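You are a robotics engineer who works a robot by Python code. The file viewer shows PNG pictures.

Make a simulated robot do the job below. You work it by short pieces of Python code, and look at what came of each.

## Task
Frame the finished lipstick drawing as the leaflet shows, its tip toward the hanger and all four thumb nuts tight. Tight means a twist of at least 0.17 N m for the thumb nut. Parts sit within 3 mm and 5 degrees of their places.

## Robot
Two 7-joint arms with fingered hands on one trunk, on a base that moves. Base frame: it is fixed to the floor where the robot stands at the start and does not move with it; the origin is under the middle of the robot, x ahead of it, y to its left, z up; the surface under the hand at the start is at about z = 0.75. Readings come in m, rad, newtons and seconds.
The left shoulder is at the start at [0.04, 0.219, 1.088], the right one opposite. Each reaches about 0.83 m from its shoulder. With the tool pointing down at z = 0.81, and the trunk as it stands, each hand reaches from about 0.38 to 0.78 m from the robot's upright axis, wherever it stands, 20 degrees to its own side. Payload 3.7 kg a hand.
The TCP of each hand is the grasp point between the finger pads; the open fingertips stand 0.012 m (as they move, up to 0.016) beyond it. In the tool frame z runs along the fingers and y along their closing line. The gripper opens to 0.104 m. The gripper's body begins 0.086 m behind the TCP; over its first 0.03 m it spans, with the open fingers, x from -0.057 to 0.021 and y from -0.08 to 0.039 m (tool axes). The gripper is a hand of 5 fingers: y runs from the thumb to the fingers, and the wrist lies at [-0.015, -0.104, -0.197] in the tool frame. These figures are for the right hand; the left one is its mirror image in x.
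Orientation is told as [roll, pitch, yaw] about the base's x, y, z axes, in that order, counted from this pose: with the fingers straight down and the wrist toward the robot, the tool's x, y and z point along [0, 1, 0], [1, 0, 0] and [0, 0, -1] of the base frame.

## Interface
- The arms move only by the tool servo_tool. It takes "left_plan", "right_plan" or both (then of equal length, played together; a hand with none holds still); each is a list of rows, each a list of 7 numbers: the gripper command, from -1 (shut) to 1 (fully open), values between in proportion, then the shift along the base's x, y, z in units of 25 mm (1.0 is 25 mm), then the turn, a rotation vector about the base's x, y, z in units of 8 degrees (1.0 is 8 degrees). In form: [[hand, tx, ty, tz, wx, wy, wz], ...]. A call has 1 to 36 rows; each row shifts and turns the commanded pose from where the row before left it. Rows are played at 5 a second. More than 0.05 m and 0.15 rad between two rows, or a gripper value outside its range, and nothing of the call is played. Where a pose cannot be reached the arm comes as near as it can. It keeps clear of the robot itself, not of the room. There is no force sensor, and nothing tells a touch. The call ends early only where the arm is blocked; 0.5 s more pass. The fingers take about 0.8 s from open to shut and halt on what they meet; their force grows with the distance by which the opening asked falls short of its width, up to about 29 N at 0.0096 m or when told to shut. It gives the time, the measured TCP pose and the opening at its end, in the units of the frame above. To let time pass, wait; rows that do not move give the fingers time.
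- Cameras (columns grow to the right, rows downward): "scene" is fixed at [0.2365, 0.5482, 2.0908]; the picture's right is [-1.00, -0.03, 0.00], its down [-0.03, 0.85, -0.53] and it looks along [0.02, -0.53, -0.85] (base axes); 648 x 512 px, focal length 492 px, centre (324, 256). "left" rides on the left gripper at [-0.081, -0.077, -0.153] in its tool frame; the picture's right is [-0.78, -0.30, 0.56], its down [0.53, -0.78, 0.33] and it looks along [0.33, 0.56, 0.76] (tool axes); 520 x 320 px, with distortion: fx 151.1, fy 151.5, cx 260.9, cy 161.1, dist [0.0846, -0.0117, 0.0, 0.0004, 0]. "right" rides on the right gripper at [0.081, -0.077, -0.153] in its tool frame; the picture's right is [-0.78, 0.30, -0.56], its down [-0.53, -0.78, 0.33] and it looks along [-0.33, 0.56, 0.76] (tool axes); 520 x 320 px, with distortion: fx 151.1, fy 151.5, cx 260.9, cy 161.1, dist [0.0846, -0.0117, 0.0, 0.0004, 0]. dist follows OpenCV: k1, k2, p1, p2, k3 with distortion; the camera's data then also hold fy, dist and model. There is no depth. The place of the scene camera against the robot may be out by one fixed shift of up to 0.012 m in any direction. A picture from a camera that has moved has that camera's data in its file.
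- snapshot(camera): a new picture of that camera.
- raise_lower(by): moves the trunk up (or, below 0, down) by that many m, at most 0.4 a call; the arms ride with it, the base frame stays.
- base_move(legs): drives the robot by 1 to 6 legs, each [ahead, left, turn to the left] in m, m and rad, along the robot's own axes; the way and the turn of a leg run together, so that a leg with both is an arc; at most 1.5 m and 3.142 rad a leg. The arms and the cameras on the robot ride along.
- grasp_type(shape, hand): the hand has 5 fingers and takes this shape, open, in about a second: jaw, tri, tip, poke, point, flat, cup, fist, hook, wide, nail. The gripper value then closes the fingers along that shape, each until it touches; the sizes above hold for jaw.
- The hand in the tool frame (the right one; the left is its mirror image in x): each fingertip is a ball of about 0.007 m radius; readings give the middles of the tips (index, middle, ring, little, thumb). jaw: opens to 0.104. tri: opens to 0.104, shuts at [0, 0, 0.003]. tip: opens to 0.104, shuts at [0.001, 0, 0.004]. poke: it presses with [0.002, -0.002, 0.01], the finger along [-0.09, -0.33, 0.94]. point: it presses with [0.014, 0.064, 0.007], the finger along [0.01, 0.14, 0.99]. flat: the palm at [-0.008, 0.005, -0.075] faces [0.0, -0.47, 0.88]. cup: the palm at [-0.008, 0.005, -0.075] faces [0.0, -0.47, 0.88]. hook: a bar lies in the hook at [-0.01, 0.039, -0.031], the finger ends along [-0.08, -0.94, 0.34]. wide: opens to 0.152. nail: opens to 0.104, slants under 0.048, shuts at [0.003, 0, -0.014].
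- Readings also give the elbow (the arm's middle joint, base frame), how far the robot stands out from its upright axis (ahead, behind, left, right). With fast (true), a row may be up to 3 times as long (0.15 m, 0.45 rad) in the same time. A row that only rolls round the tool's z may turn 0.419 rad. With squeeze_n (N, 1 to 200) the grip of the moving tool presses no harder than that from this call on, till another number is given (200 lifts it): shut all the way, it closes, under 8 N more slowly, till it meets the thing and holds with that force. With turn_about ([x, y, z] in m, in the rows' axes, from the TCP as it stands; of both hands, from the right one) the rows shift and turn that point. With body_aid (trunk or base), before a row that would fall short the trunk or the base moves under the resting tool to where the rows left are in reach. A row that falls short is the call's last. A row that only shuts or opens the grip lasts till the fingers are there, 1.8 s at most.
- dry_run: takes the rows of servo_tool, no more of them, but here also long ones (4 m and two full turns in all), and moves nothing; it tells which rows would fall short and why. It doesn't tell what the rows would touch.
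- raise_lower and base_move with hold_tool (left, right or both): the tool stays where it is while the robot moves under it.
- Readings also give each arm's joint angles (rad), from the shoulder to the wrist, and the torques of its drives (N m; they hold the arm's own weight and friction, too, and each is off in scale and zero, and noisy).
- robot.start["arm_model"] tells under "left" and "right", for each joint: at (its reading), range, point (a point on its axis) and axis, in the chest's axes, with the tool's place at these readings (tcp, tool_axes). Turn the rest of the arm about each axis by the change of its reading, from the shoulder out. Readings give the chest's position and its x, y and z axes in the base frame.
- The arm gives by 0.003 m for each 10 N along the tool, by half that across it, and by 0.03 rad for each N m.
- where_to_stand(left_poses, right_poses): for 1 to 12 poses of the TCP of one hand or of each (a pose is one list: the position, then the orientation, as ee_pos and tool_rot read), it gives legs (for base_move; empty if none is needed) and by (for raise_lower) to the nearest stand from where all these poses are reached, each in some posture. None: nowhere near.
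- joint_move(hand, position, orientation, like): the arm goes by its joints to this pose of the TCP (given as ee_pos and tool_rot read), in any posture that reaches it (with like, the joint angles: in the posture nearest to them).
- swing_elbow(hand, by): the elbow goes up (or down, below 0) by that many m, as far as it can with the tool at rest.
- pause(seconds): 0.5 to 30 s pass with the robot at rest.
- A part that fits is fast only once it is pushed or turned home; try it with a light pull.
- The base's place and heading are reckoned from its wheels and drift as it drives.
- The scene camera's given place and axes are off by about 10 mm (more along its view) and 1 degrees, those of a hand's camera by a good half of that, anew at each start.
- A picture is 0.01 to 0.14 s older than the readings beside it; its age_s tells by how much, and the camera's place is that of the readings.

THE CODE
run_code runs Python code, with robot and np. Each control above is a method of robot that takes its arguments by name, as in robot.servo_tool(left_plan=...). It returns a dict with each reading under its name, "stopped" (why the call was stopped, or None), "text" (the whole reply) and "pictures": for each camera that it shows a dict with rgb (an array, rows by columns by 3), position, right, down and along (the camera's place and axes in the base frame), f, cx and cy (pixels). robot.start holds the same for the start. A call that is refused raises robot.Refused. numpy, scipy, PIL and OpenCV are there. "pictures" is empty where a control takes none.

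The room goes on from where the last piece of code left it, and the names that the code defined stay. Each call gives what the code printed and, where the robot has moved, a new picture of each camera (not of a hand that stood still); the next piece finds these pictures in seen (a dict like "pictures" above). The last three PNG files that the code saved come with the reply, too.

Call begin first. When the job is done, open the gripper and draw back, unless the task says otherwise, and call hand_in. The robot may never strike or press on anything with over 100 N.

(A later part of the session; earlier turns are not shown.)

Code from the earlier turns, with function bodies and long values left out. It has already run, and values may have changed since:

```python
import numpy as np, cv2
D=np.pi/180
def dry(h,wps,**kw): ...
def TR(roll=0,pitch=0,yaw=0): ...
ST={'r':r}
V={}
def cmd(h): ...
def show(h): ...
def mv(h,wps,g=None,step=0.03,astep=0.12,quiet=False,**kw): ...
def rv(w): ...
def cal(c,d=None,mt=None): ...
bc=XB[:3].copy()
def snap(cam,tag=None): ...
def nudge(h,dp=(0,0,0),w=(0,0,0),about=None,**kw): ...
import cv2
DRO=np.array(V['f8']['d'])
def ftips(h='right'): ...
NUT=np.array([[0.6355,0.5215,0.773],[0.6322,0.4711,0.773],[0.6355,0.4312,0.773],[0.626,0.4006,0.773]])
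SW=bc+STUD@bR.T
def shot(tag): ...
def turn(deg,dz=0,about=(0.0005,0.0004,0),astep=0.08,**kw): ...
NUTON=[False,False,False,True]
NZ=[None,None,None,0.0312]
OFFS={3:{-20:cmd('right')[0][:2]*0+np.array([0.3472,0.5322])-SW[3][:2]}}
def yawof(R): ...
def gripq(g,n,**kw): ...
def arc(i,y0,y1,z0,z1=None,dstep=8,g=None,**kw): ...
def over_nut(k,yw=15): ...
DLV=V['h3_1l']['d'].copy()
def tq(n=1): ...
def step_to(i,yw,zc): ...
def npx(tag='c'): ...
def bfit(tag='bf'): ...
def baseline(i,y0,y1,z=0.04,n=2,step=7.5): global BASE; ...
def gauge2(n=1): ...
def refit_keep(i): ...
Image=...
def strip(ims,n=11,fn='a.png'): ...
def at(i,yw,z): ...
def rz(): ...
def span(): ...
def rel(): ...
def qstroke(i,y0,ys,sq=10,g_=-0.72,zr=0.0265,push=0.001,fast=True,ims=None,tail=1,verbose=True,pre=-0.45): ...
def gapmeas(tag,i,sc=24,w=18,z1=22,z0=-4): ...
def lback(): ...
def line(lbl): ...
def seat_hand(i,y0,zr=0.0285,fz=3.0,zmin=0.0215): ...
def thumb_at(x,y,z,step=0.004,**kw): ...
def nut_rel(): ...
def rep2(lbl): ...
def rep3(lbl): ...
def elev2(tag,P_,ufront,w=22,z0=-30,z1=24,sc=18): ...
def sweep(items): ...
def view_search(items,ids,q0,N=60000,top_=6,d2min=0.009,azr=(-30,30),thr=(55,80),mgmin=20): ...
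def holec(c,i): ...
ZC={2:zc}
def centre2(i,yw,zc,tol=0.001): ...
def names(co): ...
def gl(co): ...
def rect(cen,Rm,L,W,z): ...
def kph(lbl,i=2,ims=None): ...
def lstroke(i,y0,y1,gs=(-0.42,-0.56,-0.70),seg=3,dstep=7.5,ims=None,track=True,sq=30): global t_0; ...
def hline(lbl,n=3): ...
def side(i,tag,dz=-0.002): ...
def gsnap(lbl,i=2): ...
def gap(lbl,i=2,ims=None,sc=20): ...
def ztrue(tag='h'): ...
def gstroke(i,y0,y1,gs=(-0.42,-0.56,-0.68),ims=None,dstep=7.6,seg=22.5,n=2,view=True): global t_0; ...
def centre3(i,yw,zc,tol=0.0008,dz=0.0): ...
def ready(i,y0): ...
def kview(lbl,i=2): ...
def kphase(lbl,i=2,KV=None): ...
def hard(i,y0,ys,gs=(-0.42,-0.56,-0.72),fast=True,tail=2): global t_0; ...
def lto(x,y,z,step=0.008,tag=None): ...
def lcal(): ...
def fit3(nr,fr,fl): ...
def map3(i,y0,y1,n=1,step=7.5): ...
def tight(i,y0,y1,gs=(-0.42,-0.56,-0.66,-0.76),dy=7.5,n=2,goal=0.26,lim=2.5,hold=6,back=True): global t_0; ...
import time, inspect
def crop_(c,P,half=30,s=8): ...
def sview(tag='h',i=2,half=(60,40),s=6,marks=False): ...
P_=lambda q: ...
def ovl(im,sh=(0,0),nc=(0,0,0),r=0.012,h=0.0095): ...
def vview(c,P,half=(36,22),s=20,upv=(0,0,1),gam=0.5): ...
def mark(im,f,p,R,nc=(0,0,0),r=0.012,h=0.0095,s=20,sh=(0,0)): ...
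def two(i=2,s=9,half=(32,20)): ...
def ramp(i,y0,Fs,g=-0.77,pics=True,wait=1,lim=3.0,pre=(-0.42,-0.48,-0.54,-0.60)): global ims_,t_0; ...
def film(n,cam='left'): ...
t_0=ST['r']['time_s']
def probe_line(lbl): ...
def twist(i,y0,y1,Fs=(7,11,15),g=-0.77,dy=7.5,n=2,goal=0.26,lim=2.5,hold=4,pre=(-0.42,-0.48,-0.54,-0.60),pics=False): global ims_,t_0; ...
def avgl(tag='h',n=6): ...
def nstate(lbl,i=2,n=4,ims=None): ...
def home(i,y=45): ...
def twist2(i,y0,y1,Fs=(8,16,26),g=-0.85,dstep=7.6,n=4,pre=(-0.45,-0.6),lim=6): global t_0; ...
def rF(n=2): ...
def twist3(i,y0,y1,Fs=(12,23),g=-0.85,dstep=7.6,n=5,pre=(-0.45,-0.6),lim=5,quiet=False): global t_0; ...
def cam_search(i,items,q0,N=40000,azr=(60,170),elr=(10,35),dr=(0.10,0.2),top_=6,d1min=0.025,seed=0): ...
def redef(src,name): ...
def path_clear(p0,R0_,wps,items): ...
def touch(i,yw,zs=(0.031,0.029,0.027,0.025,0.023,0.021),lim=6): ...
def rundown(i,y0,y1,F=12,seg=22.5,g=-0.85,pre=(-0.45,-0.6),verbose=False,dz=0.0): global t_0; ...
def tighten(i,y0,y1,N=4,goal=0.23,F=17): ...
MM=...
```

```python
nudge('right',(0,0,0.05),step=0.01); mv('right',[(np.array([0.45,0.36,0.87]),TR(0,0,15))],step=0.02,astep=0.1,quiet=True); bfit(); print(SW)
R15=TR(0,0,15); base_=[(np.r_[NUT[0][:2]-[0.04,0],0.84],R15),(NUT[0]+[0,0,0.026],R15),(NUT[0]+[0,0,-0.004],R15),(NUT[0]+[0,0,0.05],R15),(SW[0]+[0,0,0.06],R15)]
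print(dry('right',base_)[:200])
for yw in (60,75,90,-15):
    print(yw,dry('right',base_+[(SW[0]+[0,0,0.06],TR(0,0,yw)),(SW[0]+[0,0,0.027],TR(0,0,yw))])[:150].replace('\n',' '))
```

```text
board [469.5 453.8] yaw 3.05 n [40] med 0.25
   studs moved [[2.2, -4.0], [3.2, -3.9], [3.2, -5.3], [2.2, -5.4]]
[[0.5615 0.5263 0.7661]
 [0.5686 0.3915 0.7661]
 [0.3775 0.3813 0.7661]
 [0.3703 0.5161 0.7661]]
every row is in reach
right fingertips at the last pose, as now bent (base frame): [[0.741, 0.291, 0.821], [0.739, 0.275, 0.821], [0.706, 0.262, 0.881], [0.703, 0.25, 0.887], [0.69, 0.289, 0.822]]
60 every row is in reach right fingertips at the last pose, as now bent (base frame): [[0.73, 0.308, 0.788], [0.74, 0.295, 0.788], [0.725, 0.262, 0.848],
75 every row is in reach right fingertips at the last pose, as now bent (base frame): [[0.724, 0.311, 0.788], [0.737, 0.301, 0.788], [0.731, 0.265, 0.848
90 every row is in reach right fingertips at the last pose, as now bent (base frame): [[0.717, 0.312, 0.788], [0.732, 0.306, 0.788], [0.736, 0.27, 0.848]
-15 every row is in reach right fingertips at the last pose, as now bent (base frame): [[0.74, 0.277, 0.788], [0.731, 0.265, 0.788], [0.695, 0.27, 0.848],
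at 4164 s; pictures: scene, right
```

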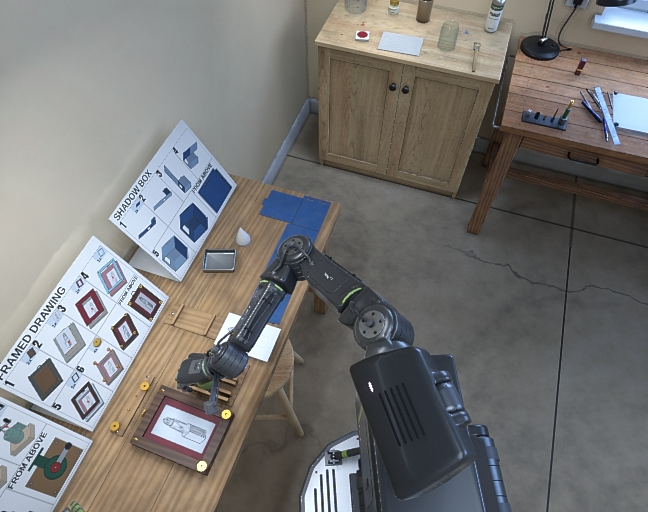

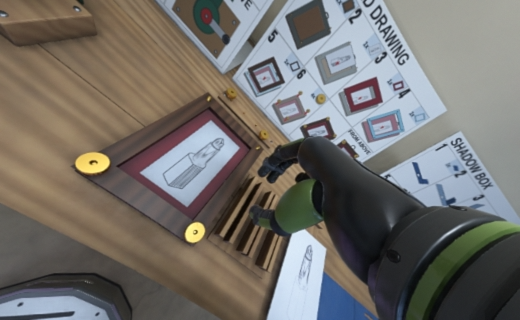

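```python
over_nut(0)
def twoP(P,s=9,half=(40,24)):
    shot('h'); a,_=vview(cal('hl'),P,half=half,s=s); c=cal('h'); p,R=c['tool']
    b,_=vview(c,p+R@[0,0,0.003],half=half,s=s,upv=R@np.array([-1.,0,0])); return np.hstack([a,b])
_s=inspect.getsource(vview).replace("im=(255*(im/255.)**gam)","im=(255*(np.clip(im,0,255)/255.)**gam)"); redef(_s,'vview')
Image.fromarray(twoP(NUT[0])).save('/tmp/b.png'); print(npx())
```

```text
nut [0.6332 0.5196 0.7735] e [ 0.6 -5.5] dk 43 tool z 0.8001
   nut [0.6334 0.5197 0.7735] e [0.6 0.9] dk 36 tool z 0.7866
   in tool [2.1 1.3 0.7] 28.75
right p [0.6337 0.518  0.775 ] rpy [-0.3  0.2 14.9] err [-1.6  1.9  1.2 -0.4  0.1 -0.1] open 0.0416 q [ 1.13  0.15 -1.24  0.5   0.68 -0.8   0.78] t 4171.1
(array([ 3.3451, -0.1756]), np.int32(277))
at 4171 s; pictures: scene, right, a.png, b.png
```

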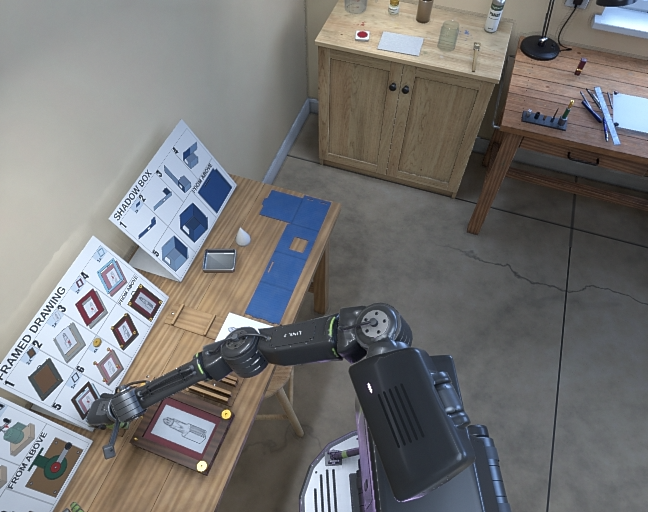

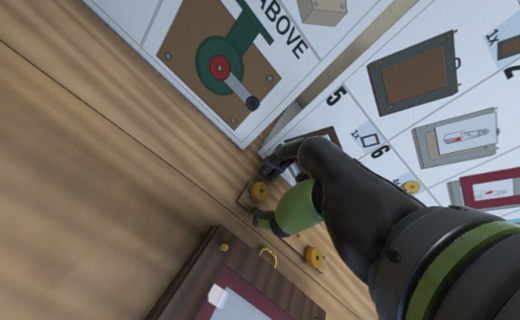

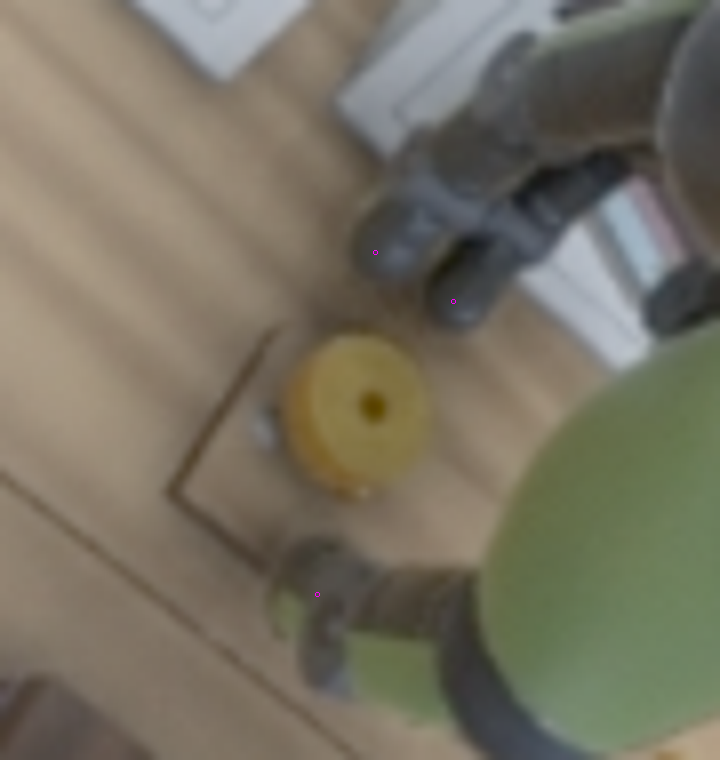

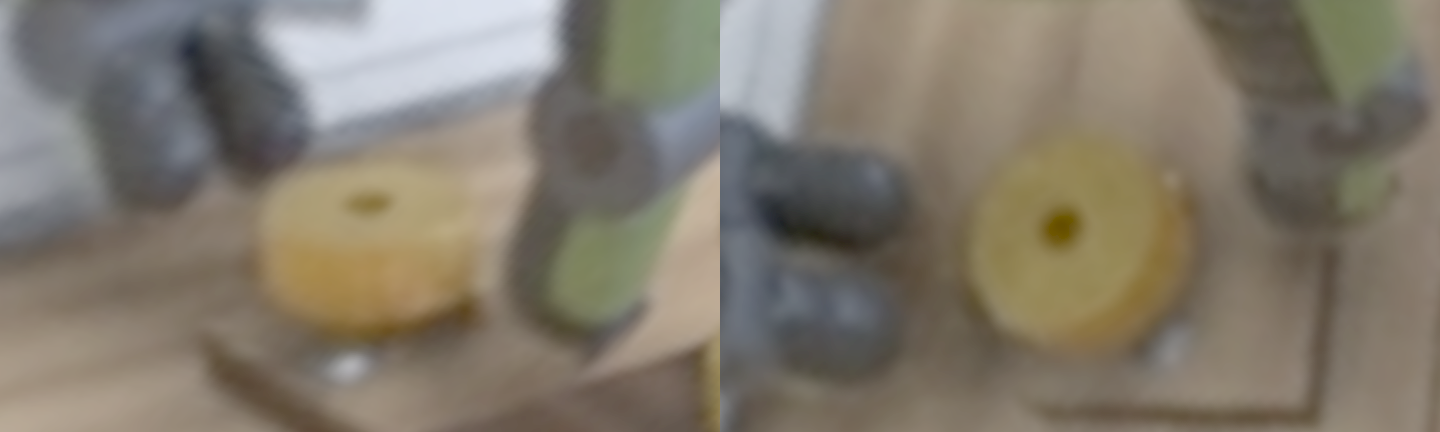

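```python
nudge('right',(0,0,-0.004),step=0.003)
for k in range(3):
    n1,a1=npx(); e=(cmd('right')[1]@np.r_[(n1-[0.8,1.5])/1000,0]); print(np.round(n1,1),a1)
    if np.linalg.norm(e)<0.0008: break
    nudge('right',(0.8*e[0],0.8*e[1],0),step=0.003)
I1=twoP(NUT[0]); show('right')
for g_ in (-0.45,-0.6): gripq(g_,1,squeeze_n=3)
gripq(-0.85,1,squeeze_n=5); gripq(-0.85,1,squeeze_n=8); print(npx(),ST['r']['right_opening'],np.round(ftips()[[0,1,4]]*1000,1).tolist()); I2=twoP(NUT[0])
nudge('right',(0,0,0.016),step=0.004); print(npx(),ST['r']['right_opening']); I3=twoP(NUT[0]+[0,0,0.008]); Image.fromarray(np.vstack([I1,I2,I3])).save('/tmp/a.png')
```

```text
[1.7 2.4] 291
[1.3 1.3] 284
right p [0.6351 0.518  0.771 ] rpy [-0.3  0.1 14.8] err [-0.7  1.   1.2 -0.3  0.  -0.2] open 0.0416 q [ 1.13  0.13 -1.24  0.46  0.69 -0.78  0.77] t 4172.2
(array([0.5281, 2.9906]), np.int32(254)) 0.0207 [[8.6, 16.8, 4.0], [-8.4, 15.9, 3.1], [0.1, -16.2, 1.9]]
(array([0.8689, 3.2765]), np.int32(246)) 0.0208
at 4177 s; pictures: scene, right, a.png
```

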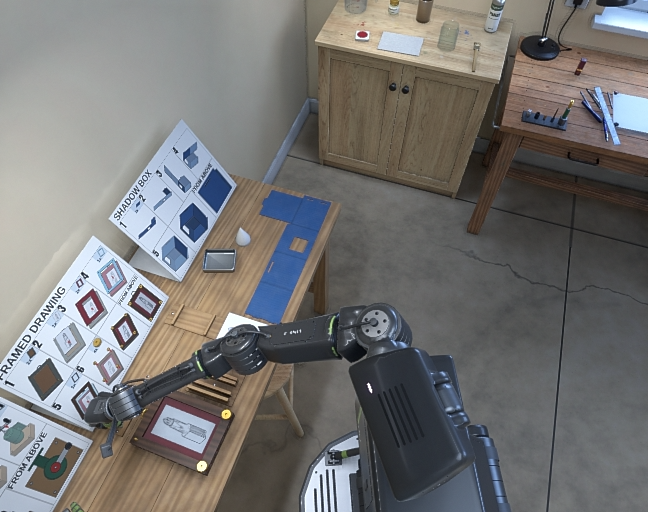

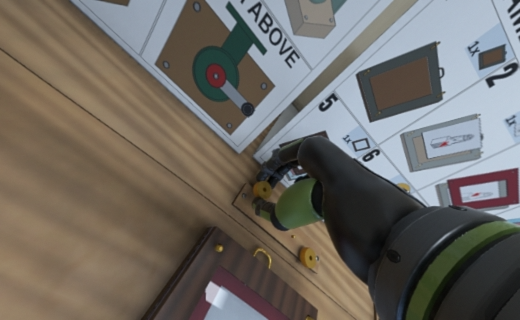

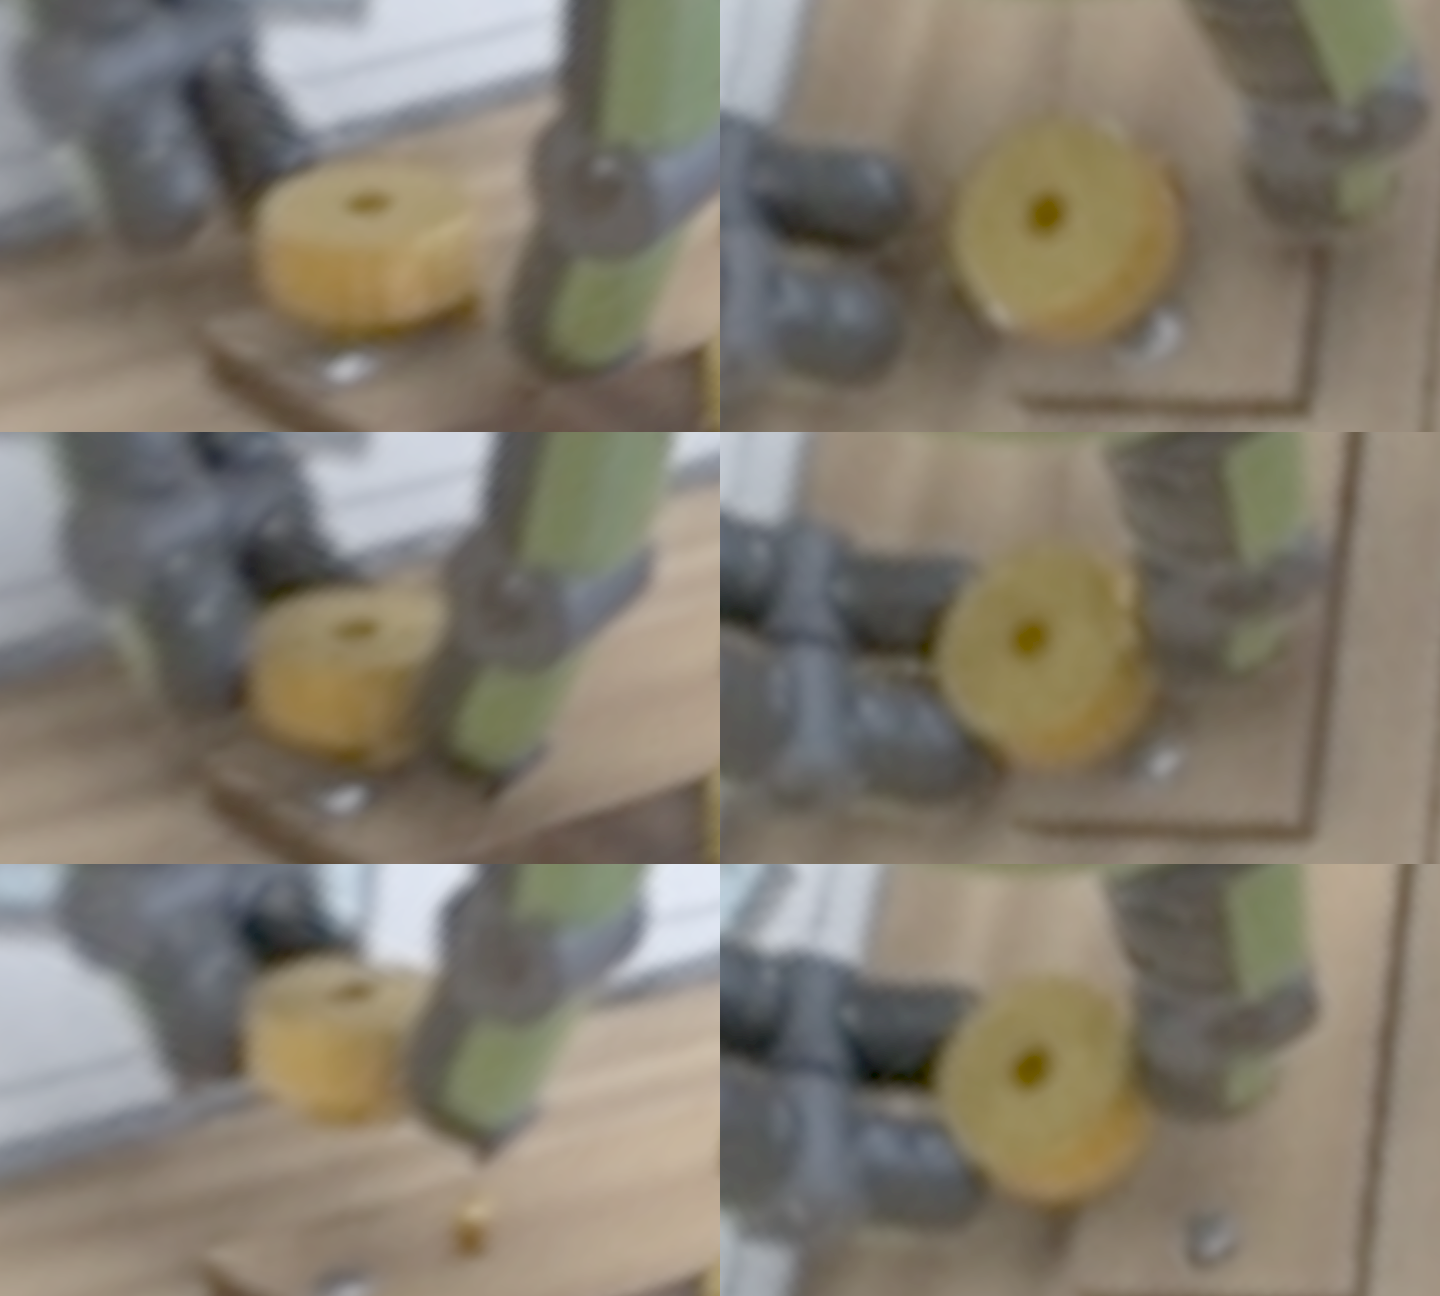

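```python
nudge('right',(0,0,0.04),step=0.008); R75=TR(0,0,75)
mv('right',[(SW[0]+[0.02,-0.003,0.064],TR(0,0,15)),(SW[0]+[0,-0.004,0.06],R75)],step=0.01,astep=0.1,quiet=True); show('right'); print(npx(),ST['r']['right_opening'])
def align_view(i,z=0.035,half=(30,32),s=12,n=3):
    out=[]; acc={'':[],'l':[]}
    for k in range(n): shot('h'); [acc[t].append(np.asarray(V['h'+t]['rgb']).astype(np.float32)) for t in acc]
    for t in ('l',''):
        V['h'+t]['rgb']=np.mean(acc[t],0); V['h'+t]['d']=(DLV if t else DRO).copy(); c=cal('h'+t); P=SW[i]+[0,0,z]; im,f=vview(c,P,half=half,s=s,gam=0.6); d=P-c['position']; a=np.cross(d,[0,0,1.]); a/=np.linalg.norm(a)
        for x in range(-half[0],half[0]+1,5): cv2.line(im,((x+half[0])*s,0),((x+half[0])*s,12 if x%10 else 24),(0,255,255),1)
        print('   cam',t or 'r','right vec',np.round(a[:2],2),'elev %.0f'%np.degrees(np.arcsin(-d[2]/np.linalg.norm(d)))); out.append((im,a,f,c))
    Image.fromarray(np.hstack([o[0] for o in out])).save('/tmp/a.png'); return out
AV=align_view(0)
```

```text
right p [0.5613 0.5234 0.8265] rpy [ 0.2  0.2 74.7] err [-0.1  1.2  0.4 -0.1  0.2 -0.3] open 0.018 q [ 1.13  0.42 -1.19  0.89  1.46 -0.88 -0.54] t 4182.7
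(array([0.981 , 3.1601]), np.int32(244)) 0.018
   cam l right vec [-0.62 -0.79] elev 23
   cam r right vec [ 0.44 -0.9 ] elev 57
at 4183 s; pictures: scene, right, a.png
```

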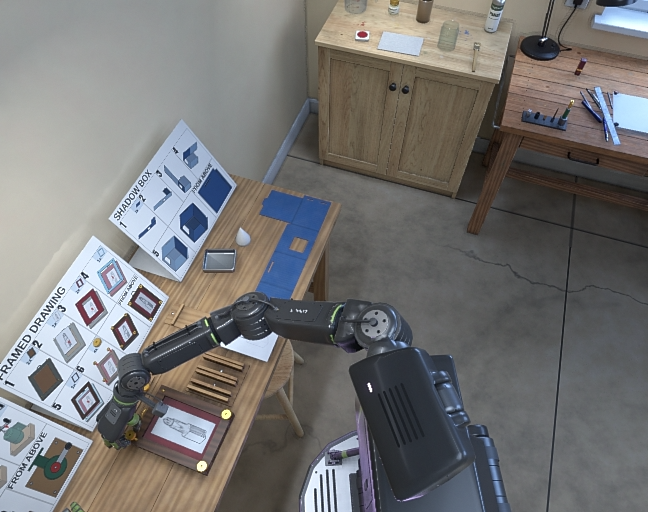

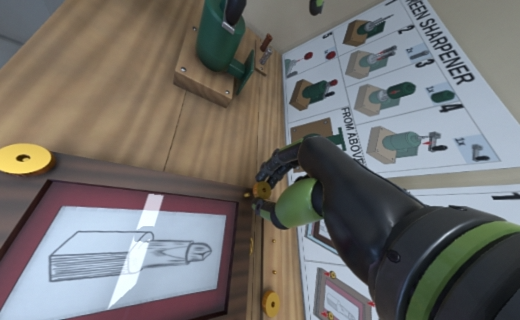

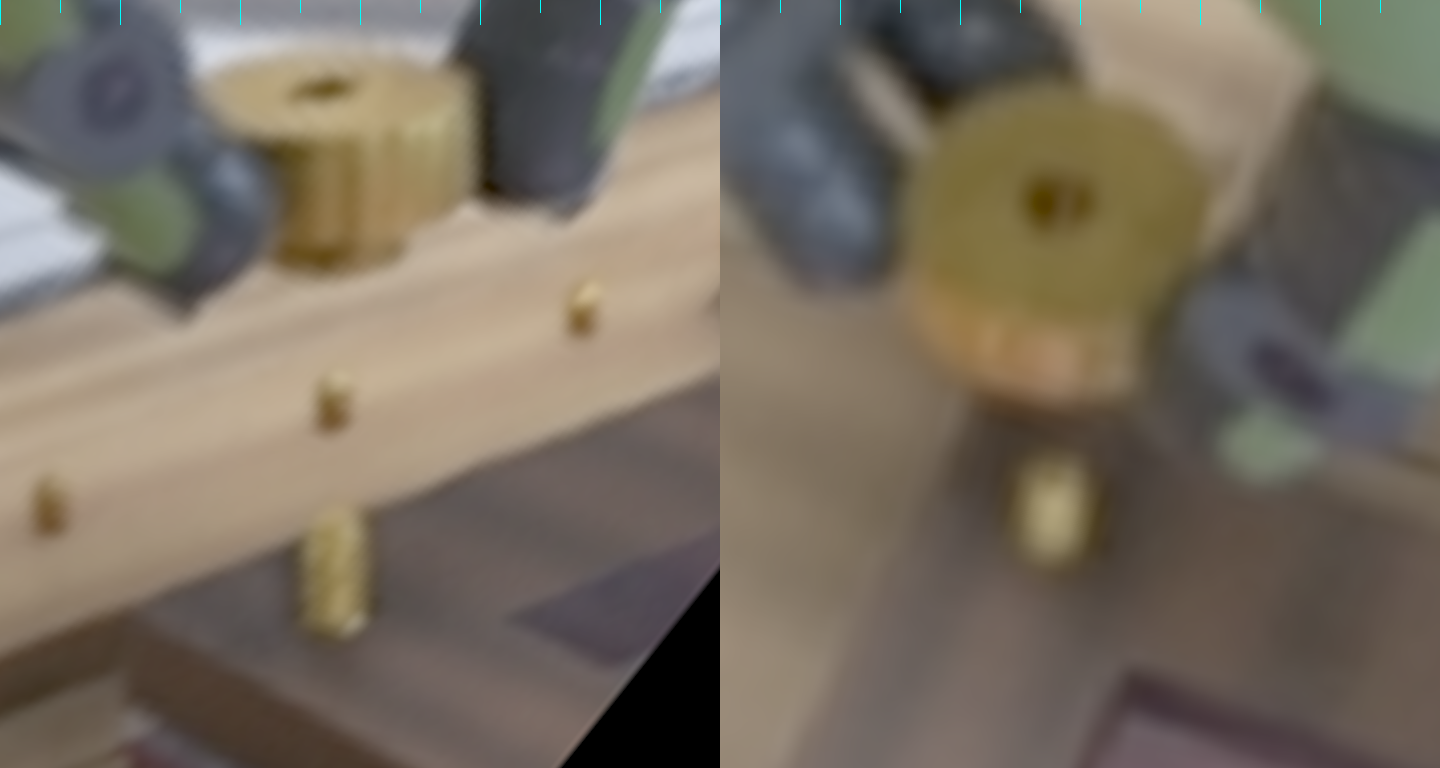

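```python
p,R=cmd('right'); Rn=R@rv(np.array([-3*D,0,0])); a_=np.array([0,0,0.012]); mv('right',[(p+R@a_-Rn@a_+[0,0,-0.015],Rn)],step=0.005,quiet=True); show('right'); T0_=tq(2); AV=align_view(0,z=0.032,half=(28,26),s=13)
```

```text
right p [0.5597 0.5236 0.8103] rpy [-0.1 -2.8 74.7] err [-1.6  2.  -0.8 -0.3 -0.  -0.3] open 0.018 q [ 1.08  0.43 -1.16  0.91  1.47 -0.82 -0.59] t 4184.2
   cam l right vec [-0.62 -0.79] elev 24
   cam r right vec [ 0.48 -0.88] elev 53
at 4185 s; pictures: scene, right, a.png
```

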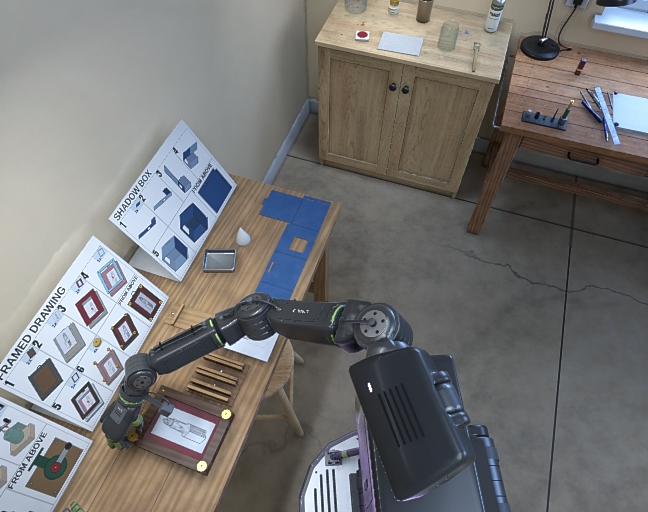

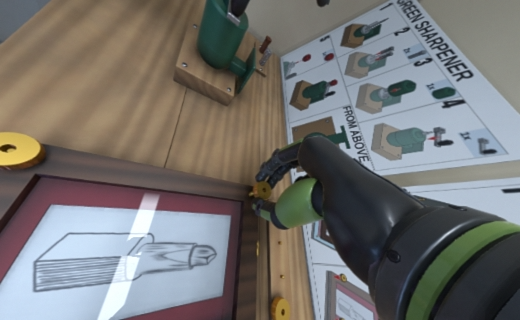

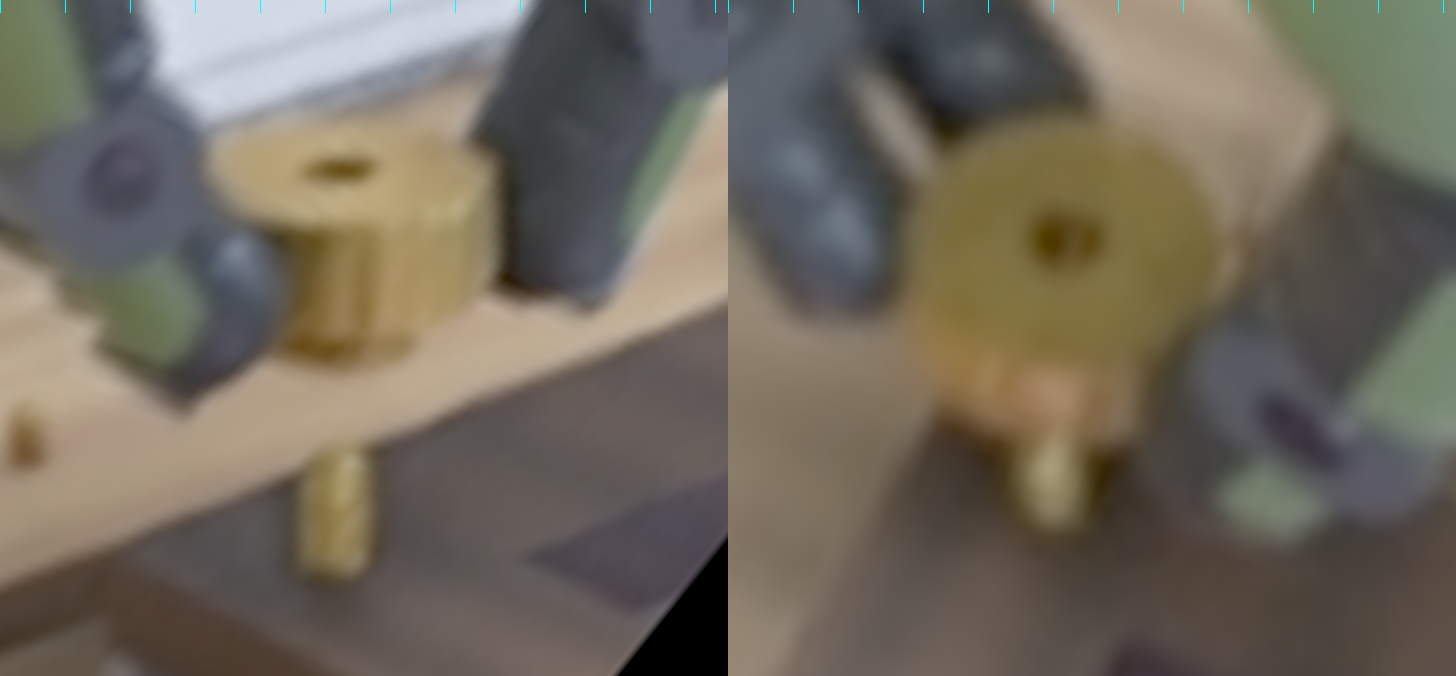

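```python
nudge('right',(-0.0005,0.0005,-0.006),step=0.003); IM=[]
def lview(i,z=0.028,half=(24,20),s=9):
    snap('left','hl'); V['hl']['d']=DLV.copy(); im,f=vview(cal('hl'),SW[i]+[0,0,z],half=half,s=s,gam=0.6); cv2.putText(im,'%.1f'%((cmd('right')[0][2]-bc[2])*1000),(5,25),cv2.FONT_HERSHEY_SIMPLEX,0.8,(255,0,0),2); return im
def pline(): 
    F_=rF(2); print('cmd %.1f read %.1f'%((cmd('right')[0][2]-bc[2])*1000,rz()*1000),'F',np.round(F_,1),'nut',np.round(npx()[0],1),'open %.1f'%(1000*ST['r']['right_opening'])); return F_
pline(); IM.append(lview(0))
for k in range(7):
    nudge('right',(0,0,-0.002),step=0.002); F_=pline(); IM.append(lview(0))
    if F_[2]<-3.0: break
strip(IM,4)
```

```text
cmd 39.0 read 38.1 F [ 0.3  0.4 -0.8] nut [0.8 3.1] open 18.3
cmd 37.0 read 37.2 F [ 0.2  0.7 -1. ] nut [0.8 3.1] open 18.4
cmd 35.0 read 35.3 F [ 0.6  0.5 -0.1] nut [0.9 3. ] open 18.6
cmd 33.0 read 34.8 F [ 0.5  0.9 -2.2] nut [0.4 3.4] open 18.6
cmd 31.0 read 30.8 F [ 1.2  2.2 -0.8] nut [0.4 3.6] open 19.4
cmd 29.0 read 29.0 F [ 1.4  2.8 -1. ] nut [0.3 3.4] open 18.0
cmd 27.0 read 27.6 F [ 2.1  4.6 -4.5] nut [0.4 2.9] open 18.0
at 4193 s; pictures: scene, right, a.png
```

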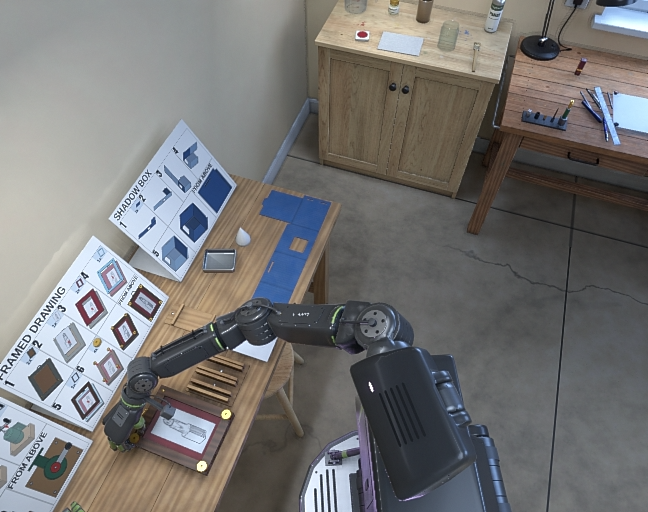

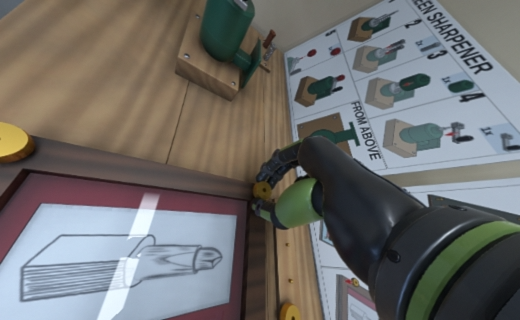

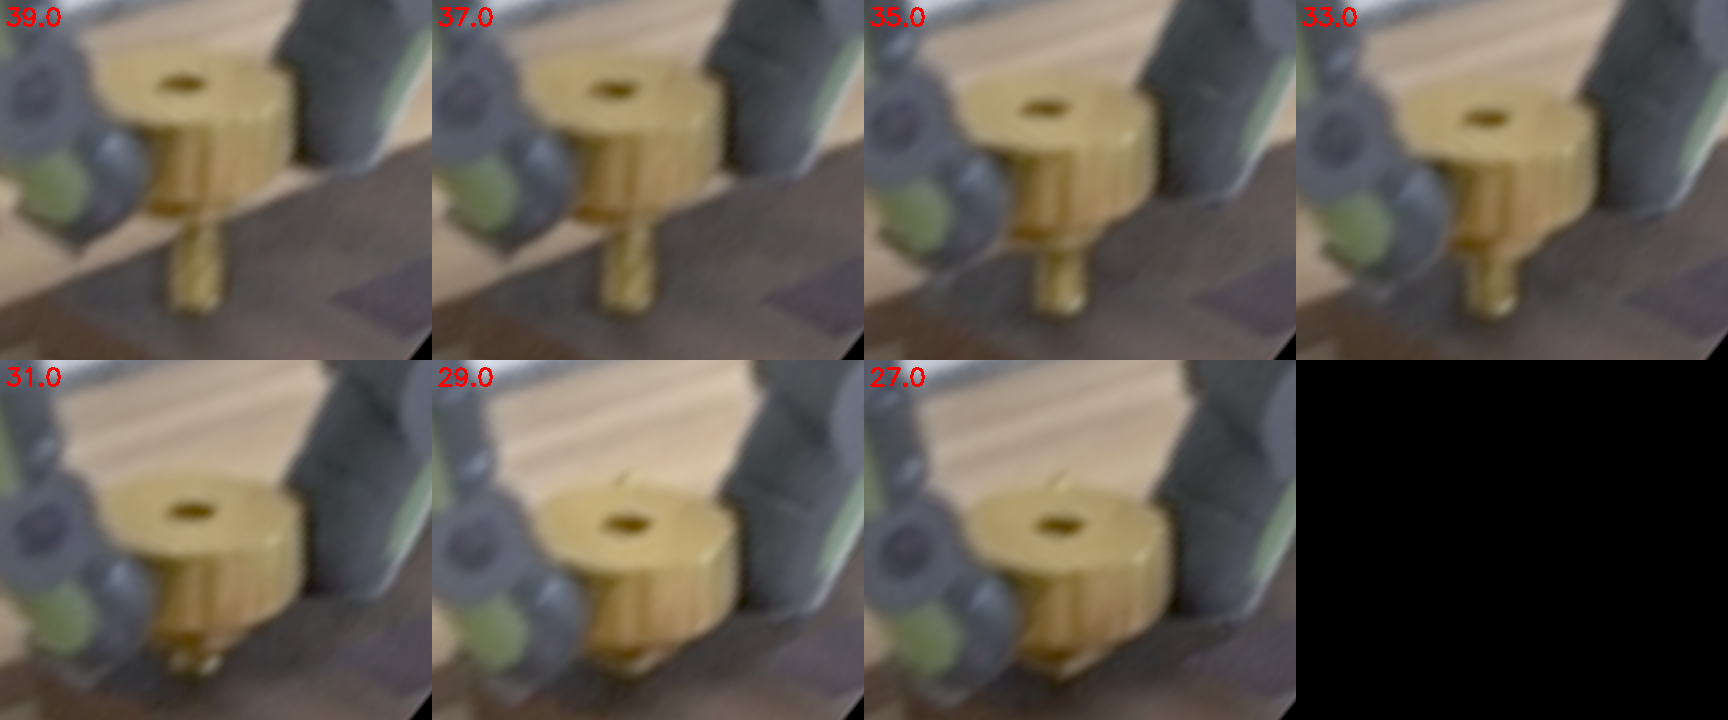

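```python
def holexy(i,z=0.028,n=2,s=16):
    c=avgl('n',n); im,f=vview(c,SW[i]+[0,0,z],half=(14,12),s=s,gam=1.0); g=cv2.GaussianBlur(im[...,:2].astype(np.float32).mean(2),(0,0),3); bg=cv2.morphologyEx(g,cv2.MORPH_CLOSE,np.ones((49,49))); d=bg-g
    yl=((im[...,1]>1.3*im[...,2])&(im[...,0]>im[...,1])).astype(np.uint8); yl=cv2.erode(cv2.morphologyEx(yl,cv2.MORPH_CLOSE,np.ones((41,41))),np.ones((33,33)))>0; yy,xx=np.mgrid[:g.shape[0],:g.shape[1]]; d=d*yl*(yy<14*s)
    dd=cv2.GaussianBlur(d,(0,0),sigmaX=16,sigmaY=5); hy,hx=np.unravel_index(dd.argmax(),dd.shape); w=np.maximum(d-0.3*d[hy,hx],0)*(np.abs(yy-hy)<1.6*s)*(np.abs(xx-hx)<4*s)
    if w.sum()==0: return np.array([99.,99.])
    P=SW[i]+[0,0,z]; el=np.arcsin((c['position'][2]-P[2])/np.linalg.norm(c['position']-P))
    return np.array([(w*xx).sum()/w.sum()/s-14,z*1000-((w*yy).sum()/w.sum()/s-12)/np.cos(el)])
print('hole',holexy(0)); nudge('right',(-0.0004,-0.001,0),step=0.002); IM=[]
for k in range(3):
    turn(-27,about=(0.0003,0.0015,0),astep=0.125); pline(); print('   hole',np.round(holexy(0),2),'yaw %.0f'%yawof(cmd('right')[1]),np.round(ftips()[[0,1,4]]*1000,1).tolist()); IM.append(lview(0))
T0_=tq(2); nudge('right',(0,0,0.004),step=0.002); pline(); print('   hole',np.round(holexy(0),2)); IM.append(lview(0)); strip(IM,4)
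```

```text
hole [-2.1907 29.7292]
cmd 27.0 read 29.4 F [ 5.9  3.5 -5.6] nut [0.1 3.7] open 18.3
   hole [-2.15 29.62] yaw 48 [[8.8, 15.7, 3.2], [-8.3, 14.9, 3.5], [-0.8, -15.8, 3.4]]
cmd 27.0 read 29.0 F [ 6.4  0.8 -3. ] nut [0.5 3.6] open 19.4
   hole [-2.3  29.68] yaw 21 [[7.5, 16.2, 4.2], [-7.5, 15.0, 4.0], [0.0, -16.0, 2.6]]
cmd 27.0 read 27.9 F [ 3.1 -1.9 -0. ] nut [0.5 3.6] open 19.5
   hole [-1.8  28.68] yaw -6 [[7.5, 16.2, 4.2], [-7.5, 15.0, 4.0], [0.0, -16.0, 2.6]]
cmd 31.0 read 28.4 F [0.4 0.6 5.8] nut [0.6 3.2] open 19.4
   hole [-1.77 28.96]
at 4200 s; pictures: scene, right, a.png
```

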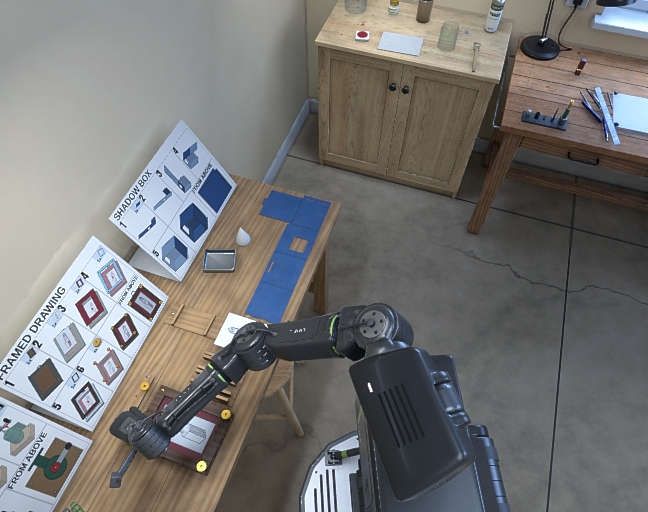

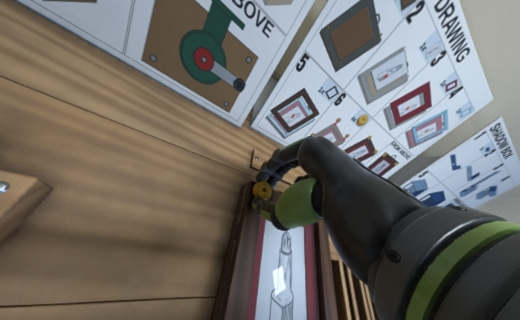

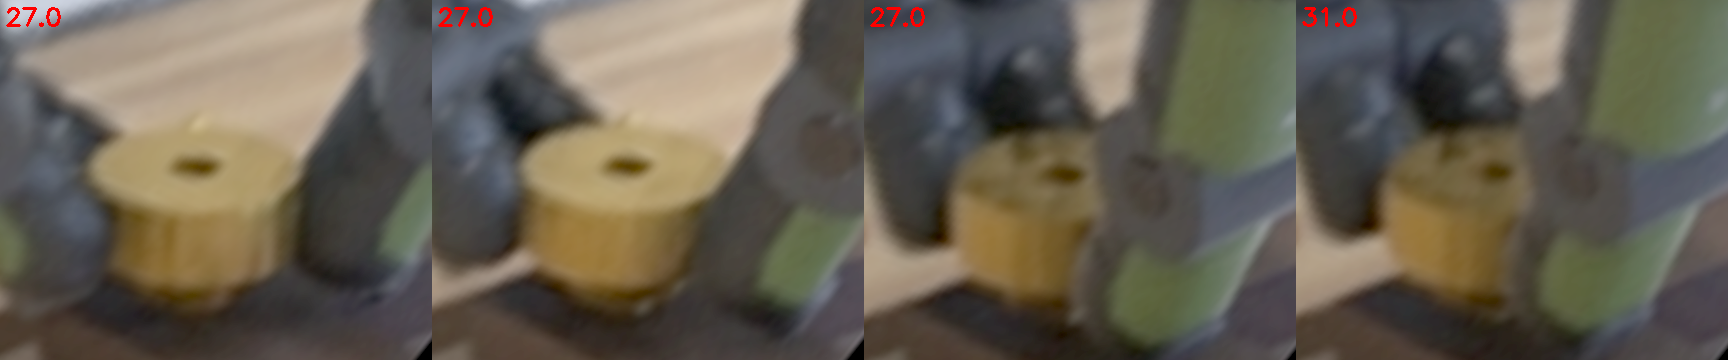

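```python
nudge('right',(0,0,-0.002),step=0.002); rel(); NUTON[0]=True; NZ[0]=0.0305; ZC[0]=0.030
p,R=cmd('right'); o0=p[:2]-SW[0][:2]; print(o0); OFFS[0]={float(y_):o0.copy() for y_ in np.arange(82.5,-7.6,-7.5)}
yc=yawof(R); step_to(0,yc,0.036); step_to(0,yc,0.045); print(dry('right',[at(0,y_,0.03) for y_ in np.arange(0,91,7.5)])[:60]); baseline(0,82.5,-7.5,z=0.045,n=1); arc(0,-7.5,90,0.045); step_to(0,82.5,0.045); centre3(0,82.5,0.045,0.002,0.015); step_to(0,82.5,0.036); map3(0,82.5,-7.5,2); show('right')
```

```text
[-0.0025 -0.0037]
every row is in reach
right fingertips at the last pose, as 
baseline sd [0.413 0.423 0.278 0.304 0.073 0.058 0.054]
e [[-2.1, -2.9, -1.1, -2.1, -1.1, -1.4, -1.1, -2.3, -1.5, -1.5, -2.4, -1.6, -2.6], [0.6, 0.4, 0.4, 0.4, -0.1, -0.2, 0.2, -0.3, -0.8, -0.2, -0.3, 0.1, 0.1]] read [29.1, 29.9, 28.8, 29.1, 29.8, 30.3, 28.9, 29.6, 29.6, 30.7, 30.2, 29.0, 31.1]
e [[-0.1, -0.3, -0.1, -0.2, -0.3, -1.6, 0.5, 0.6, 0.2, -0.7, 0.3, -0.3, -0.2], [0.5, 0.6, 0.5, -0.2, -0.0, -0.5, -0.9, 0.5, 0.6, 0.4, -0.2, 0.0, -0.9]] read [30.9, 30.5, 30.2, 29.2, 29.0, 31.4, 28.7, 27.7, 27.9, 28.0, 28.9, 29.1, 29.8]
{82.5: [-1.3, -2.5], 75.0: [-0.8, -2.5], 67.5: [-0.8, -2.8], 60.0: [-0.2, -3.1], 52.5: [-0.6, -3.4], 45.0: [-0.1, -3.7], 37.5: [-0.3, -3.6], 30.0: [-0.0, -3.6], 22.5: [-0.4, -3.5], 15.0: [-0.5, -3.6], 7.5: [-0.6, -3.4], 0.0: [-0.9, -3.6], -7.5: [-0.9, -3.5]}
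right p [0.5603 0.5259 0.7959] rpy [-0.1 -0.7 -7.7] err [-0.5  2.9 -0.2 -0.   0.3 -0.2] open 0.0374 q [ 1.12  0.23 -1.39  0.98  0.49 -1.29  1.52] t 4253.1
at 4253 s; pictures: scene, right
```

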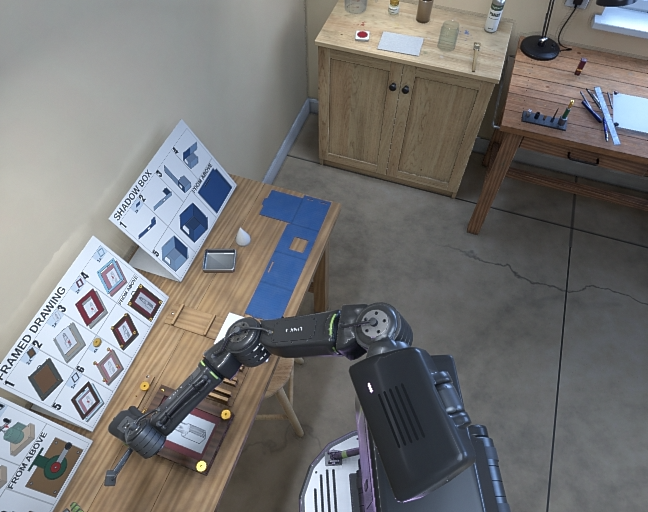

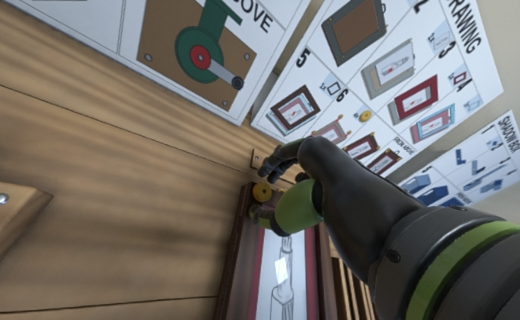

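```python
_s=inspect.getsource(rundown).replace("z0=rz(); s=''","z0=rz(); s='hole %s ZC %.1f '%(np.round(holexy(i),2),ZC[i]*1000) if HV else ''"); redef(_s,'rundown'); HV=True
def runloop(i,y0,y1,N,zmin=0.0275,F=8,seg=45):
    for k in range(N):
        w_=rundown(i,y0,y1,F=F,seg=seg)
        if w_!='end': break
        ZC[i]=max(zmin,ZC[i]-0.0008*(y0-y1)/360)
    return w_
runloop(0,82.5,-7.5,5)
```

```text
end hole [-1.68 28.94] ZC 30.0 shut [0.4 1.9] sp 33 | y38 Mz 0.03 th 0.1 nut 1.3,2.2 sp 32 Fz -0| y-8 Mz 0.15 th 0.1 nut 1.3,1.6 sp 31 Fz -1|
end hole [-2.42 29.64] ZC 29.8 shut [1.2 1.6] sp 32 | y38 Mz 0.11 th -1.2 nut 2.3,0.9 sp 32 Fz -2| y-8 Mz 0.09 th 0.4 nut 2.6,0.3 sp 31 Fz -3|
resist hole [-4.59 28.62] ZC 29.6 shut [2.  2.2] sp 32 | y38 Mz 0.23 th -1.4 nut 3.9,1.5 sp 32 Fz -1|
at 4298 s; pictures: scene, right
```

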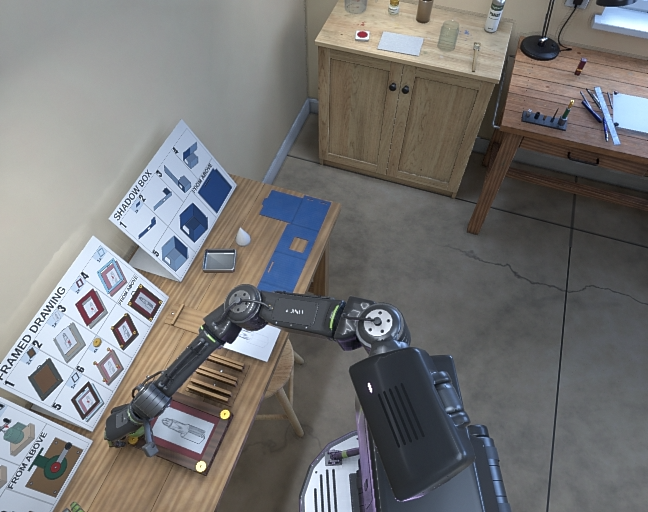

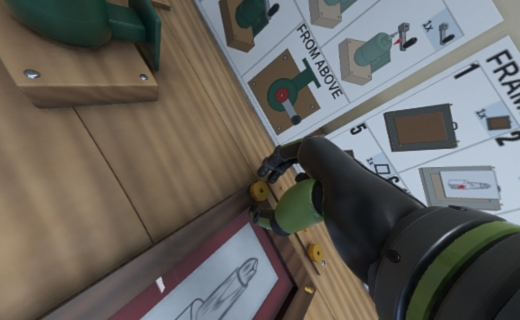

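```python
step_to(0,37.5,0.036); step_to(0,37.5,0.06); arc(0,37.5,75,0.06); refit_keep(0); c=avgl('n',5); im,f=vview(c,SW[0]+[0,0,0.014],half=(40,26),s=18,gam=0.6); Image.fromarray(im).save('/tmp/a.png'); print(holexy(0))
```

```text
board [472.5 456.1] yaw 3.47 n [34] med 0.08
   studs moved [[2.5, 3.0], [3.4, 3.1], [3.5, 1.7], [2.5, 1.7]]
[-0.9266 28.1363]
at 4300 s; pictures: scene, right, a.png
```

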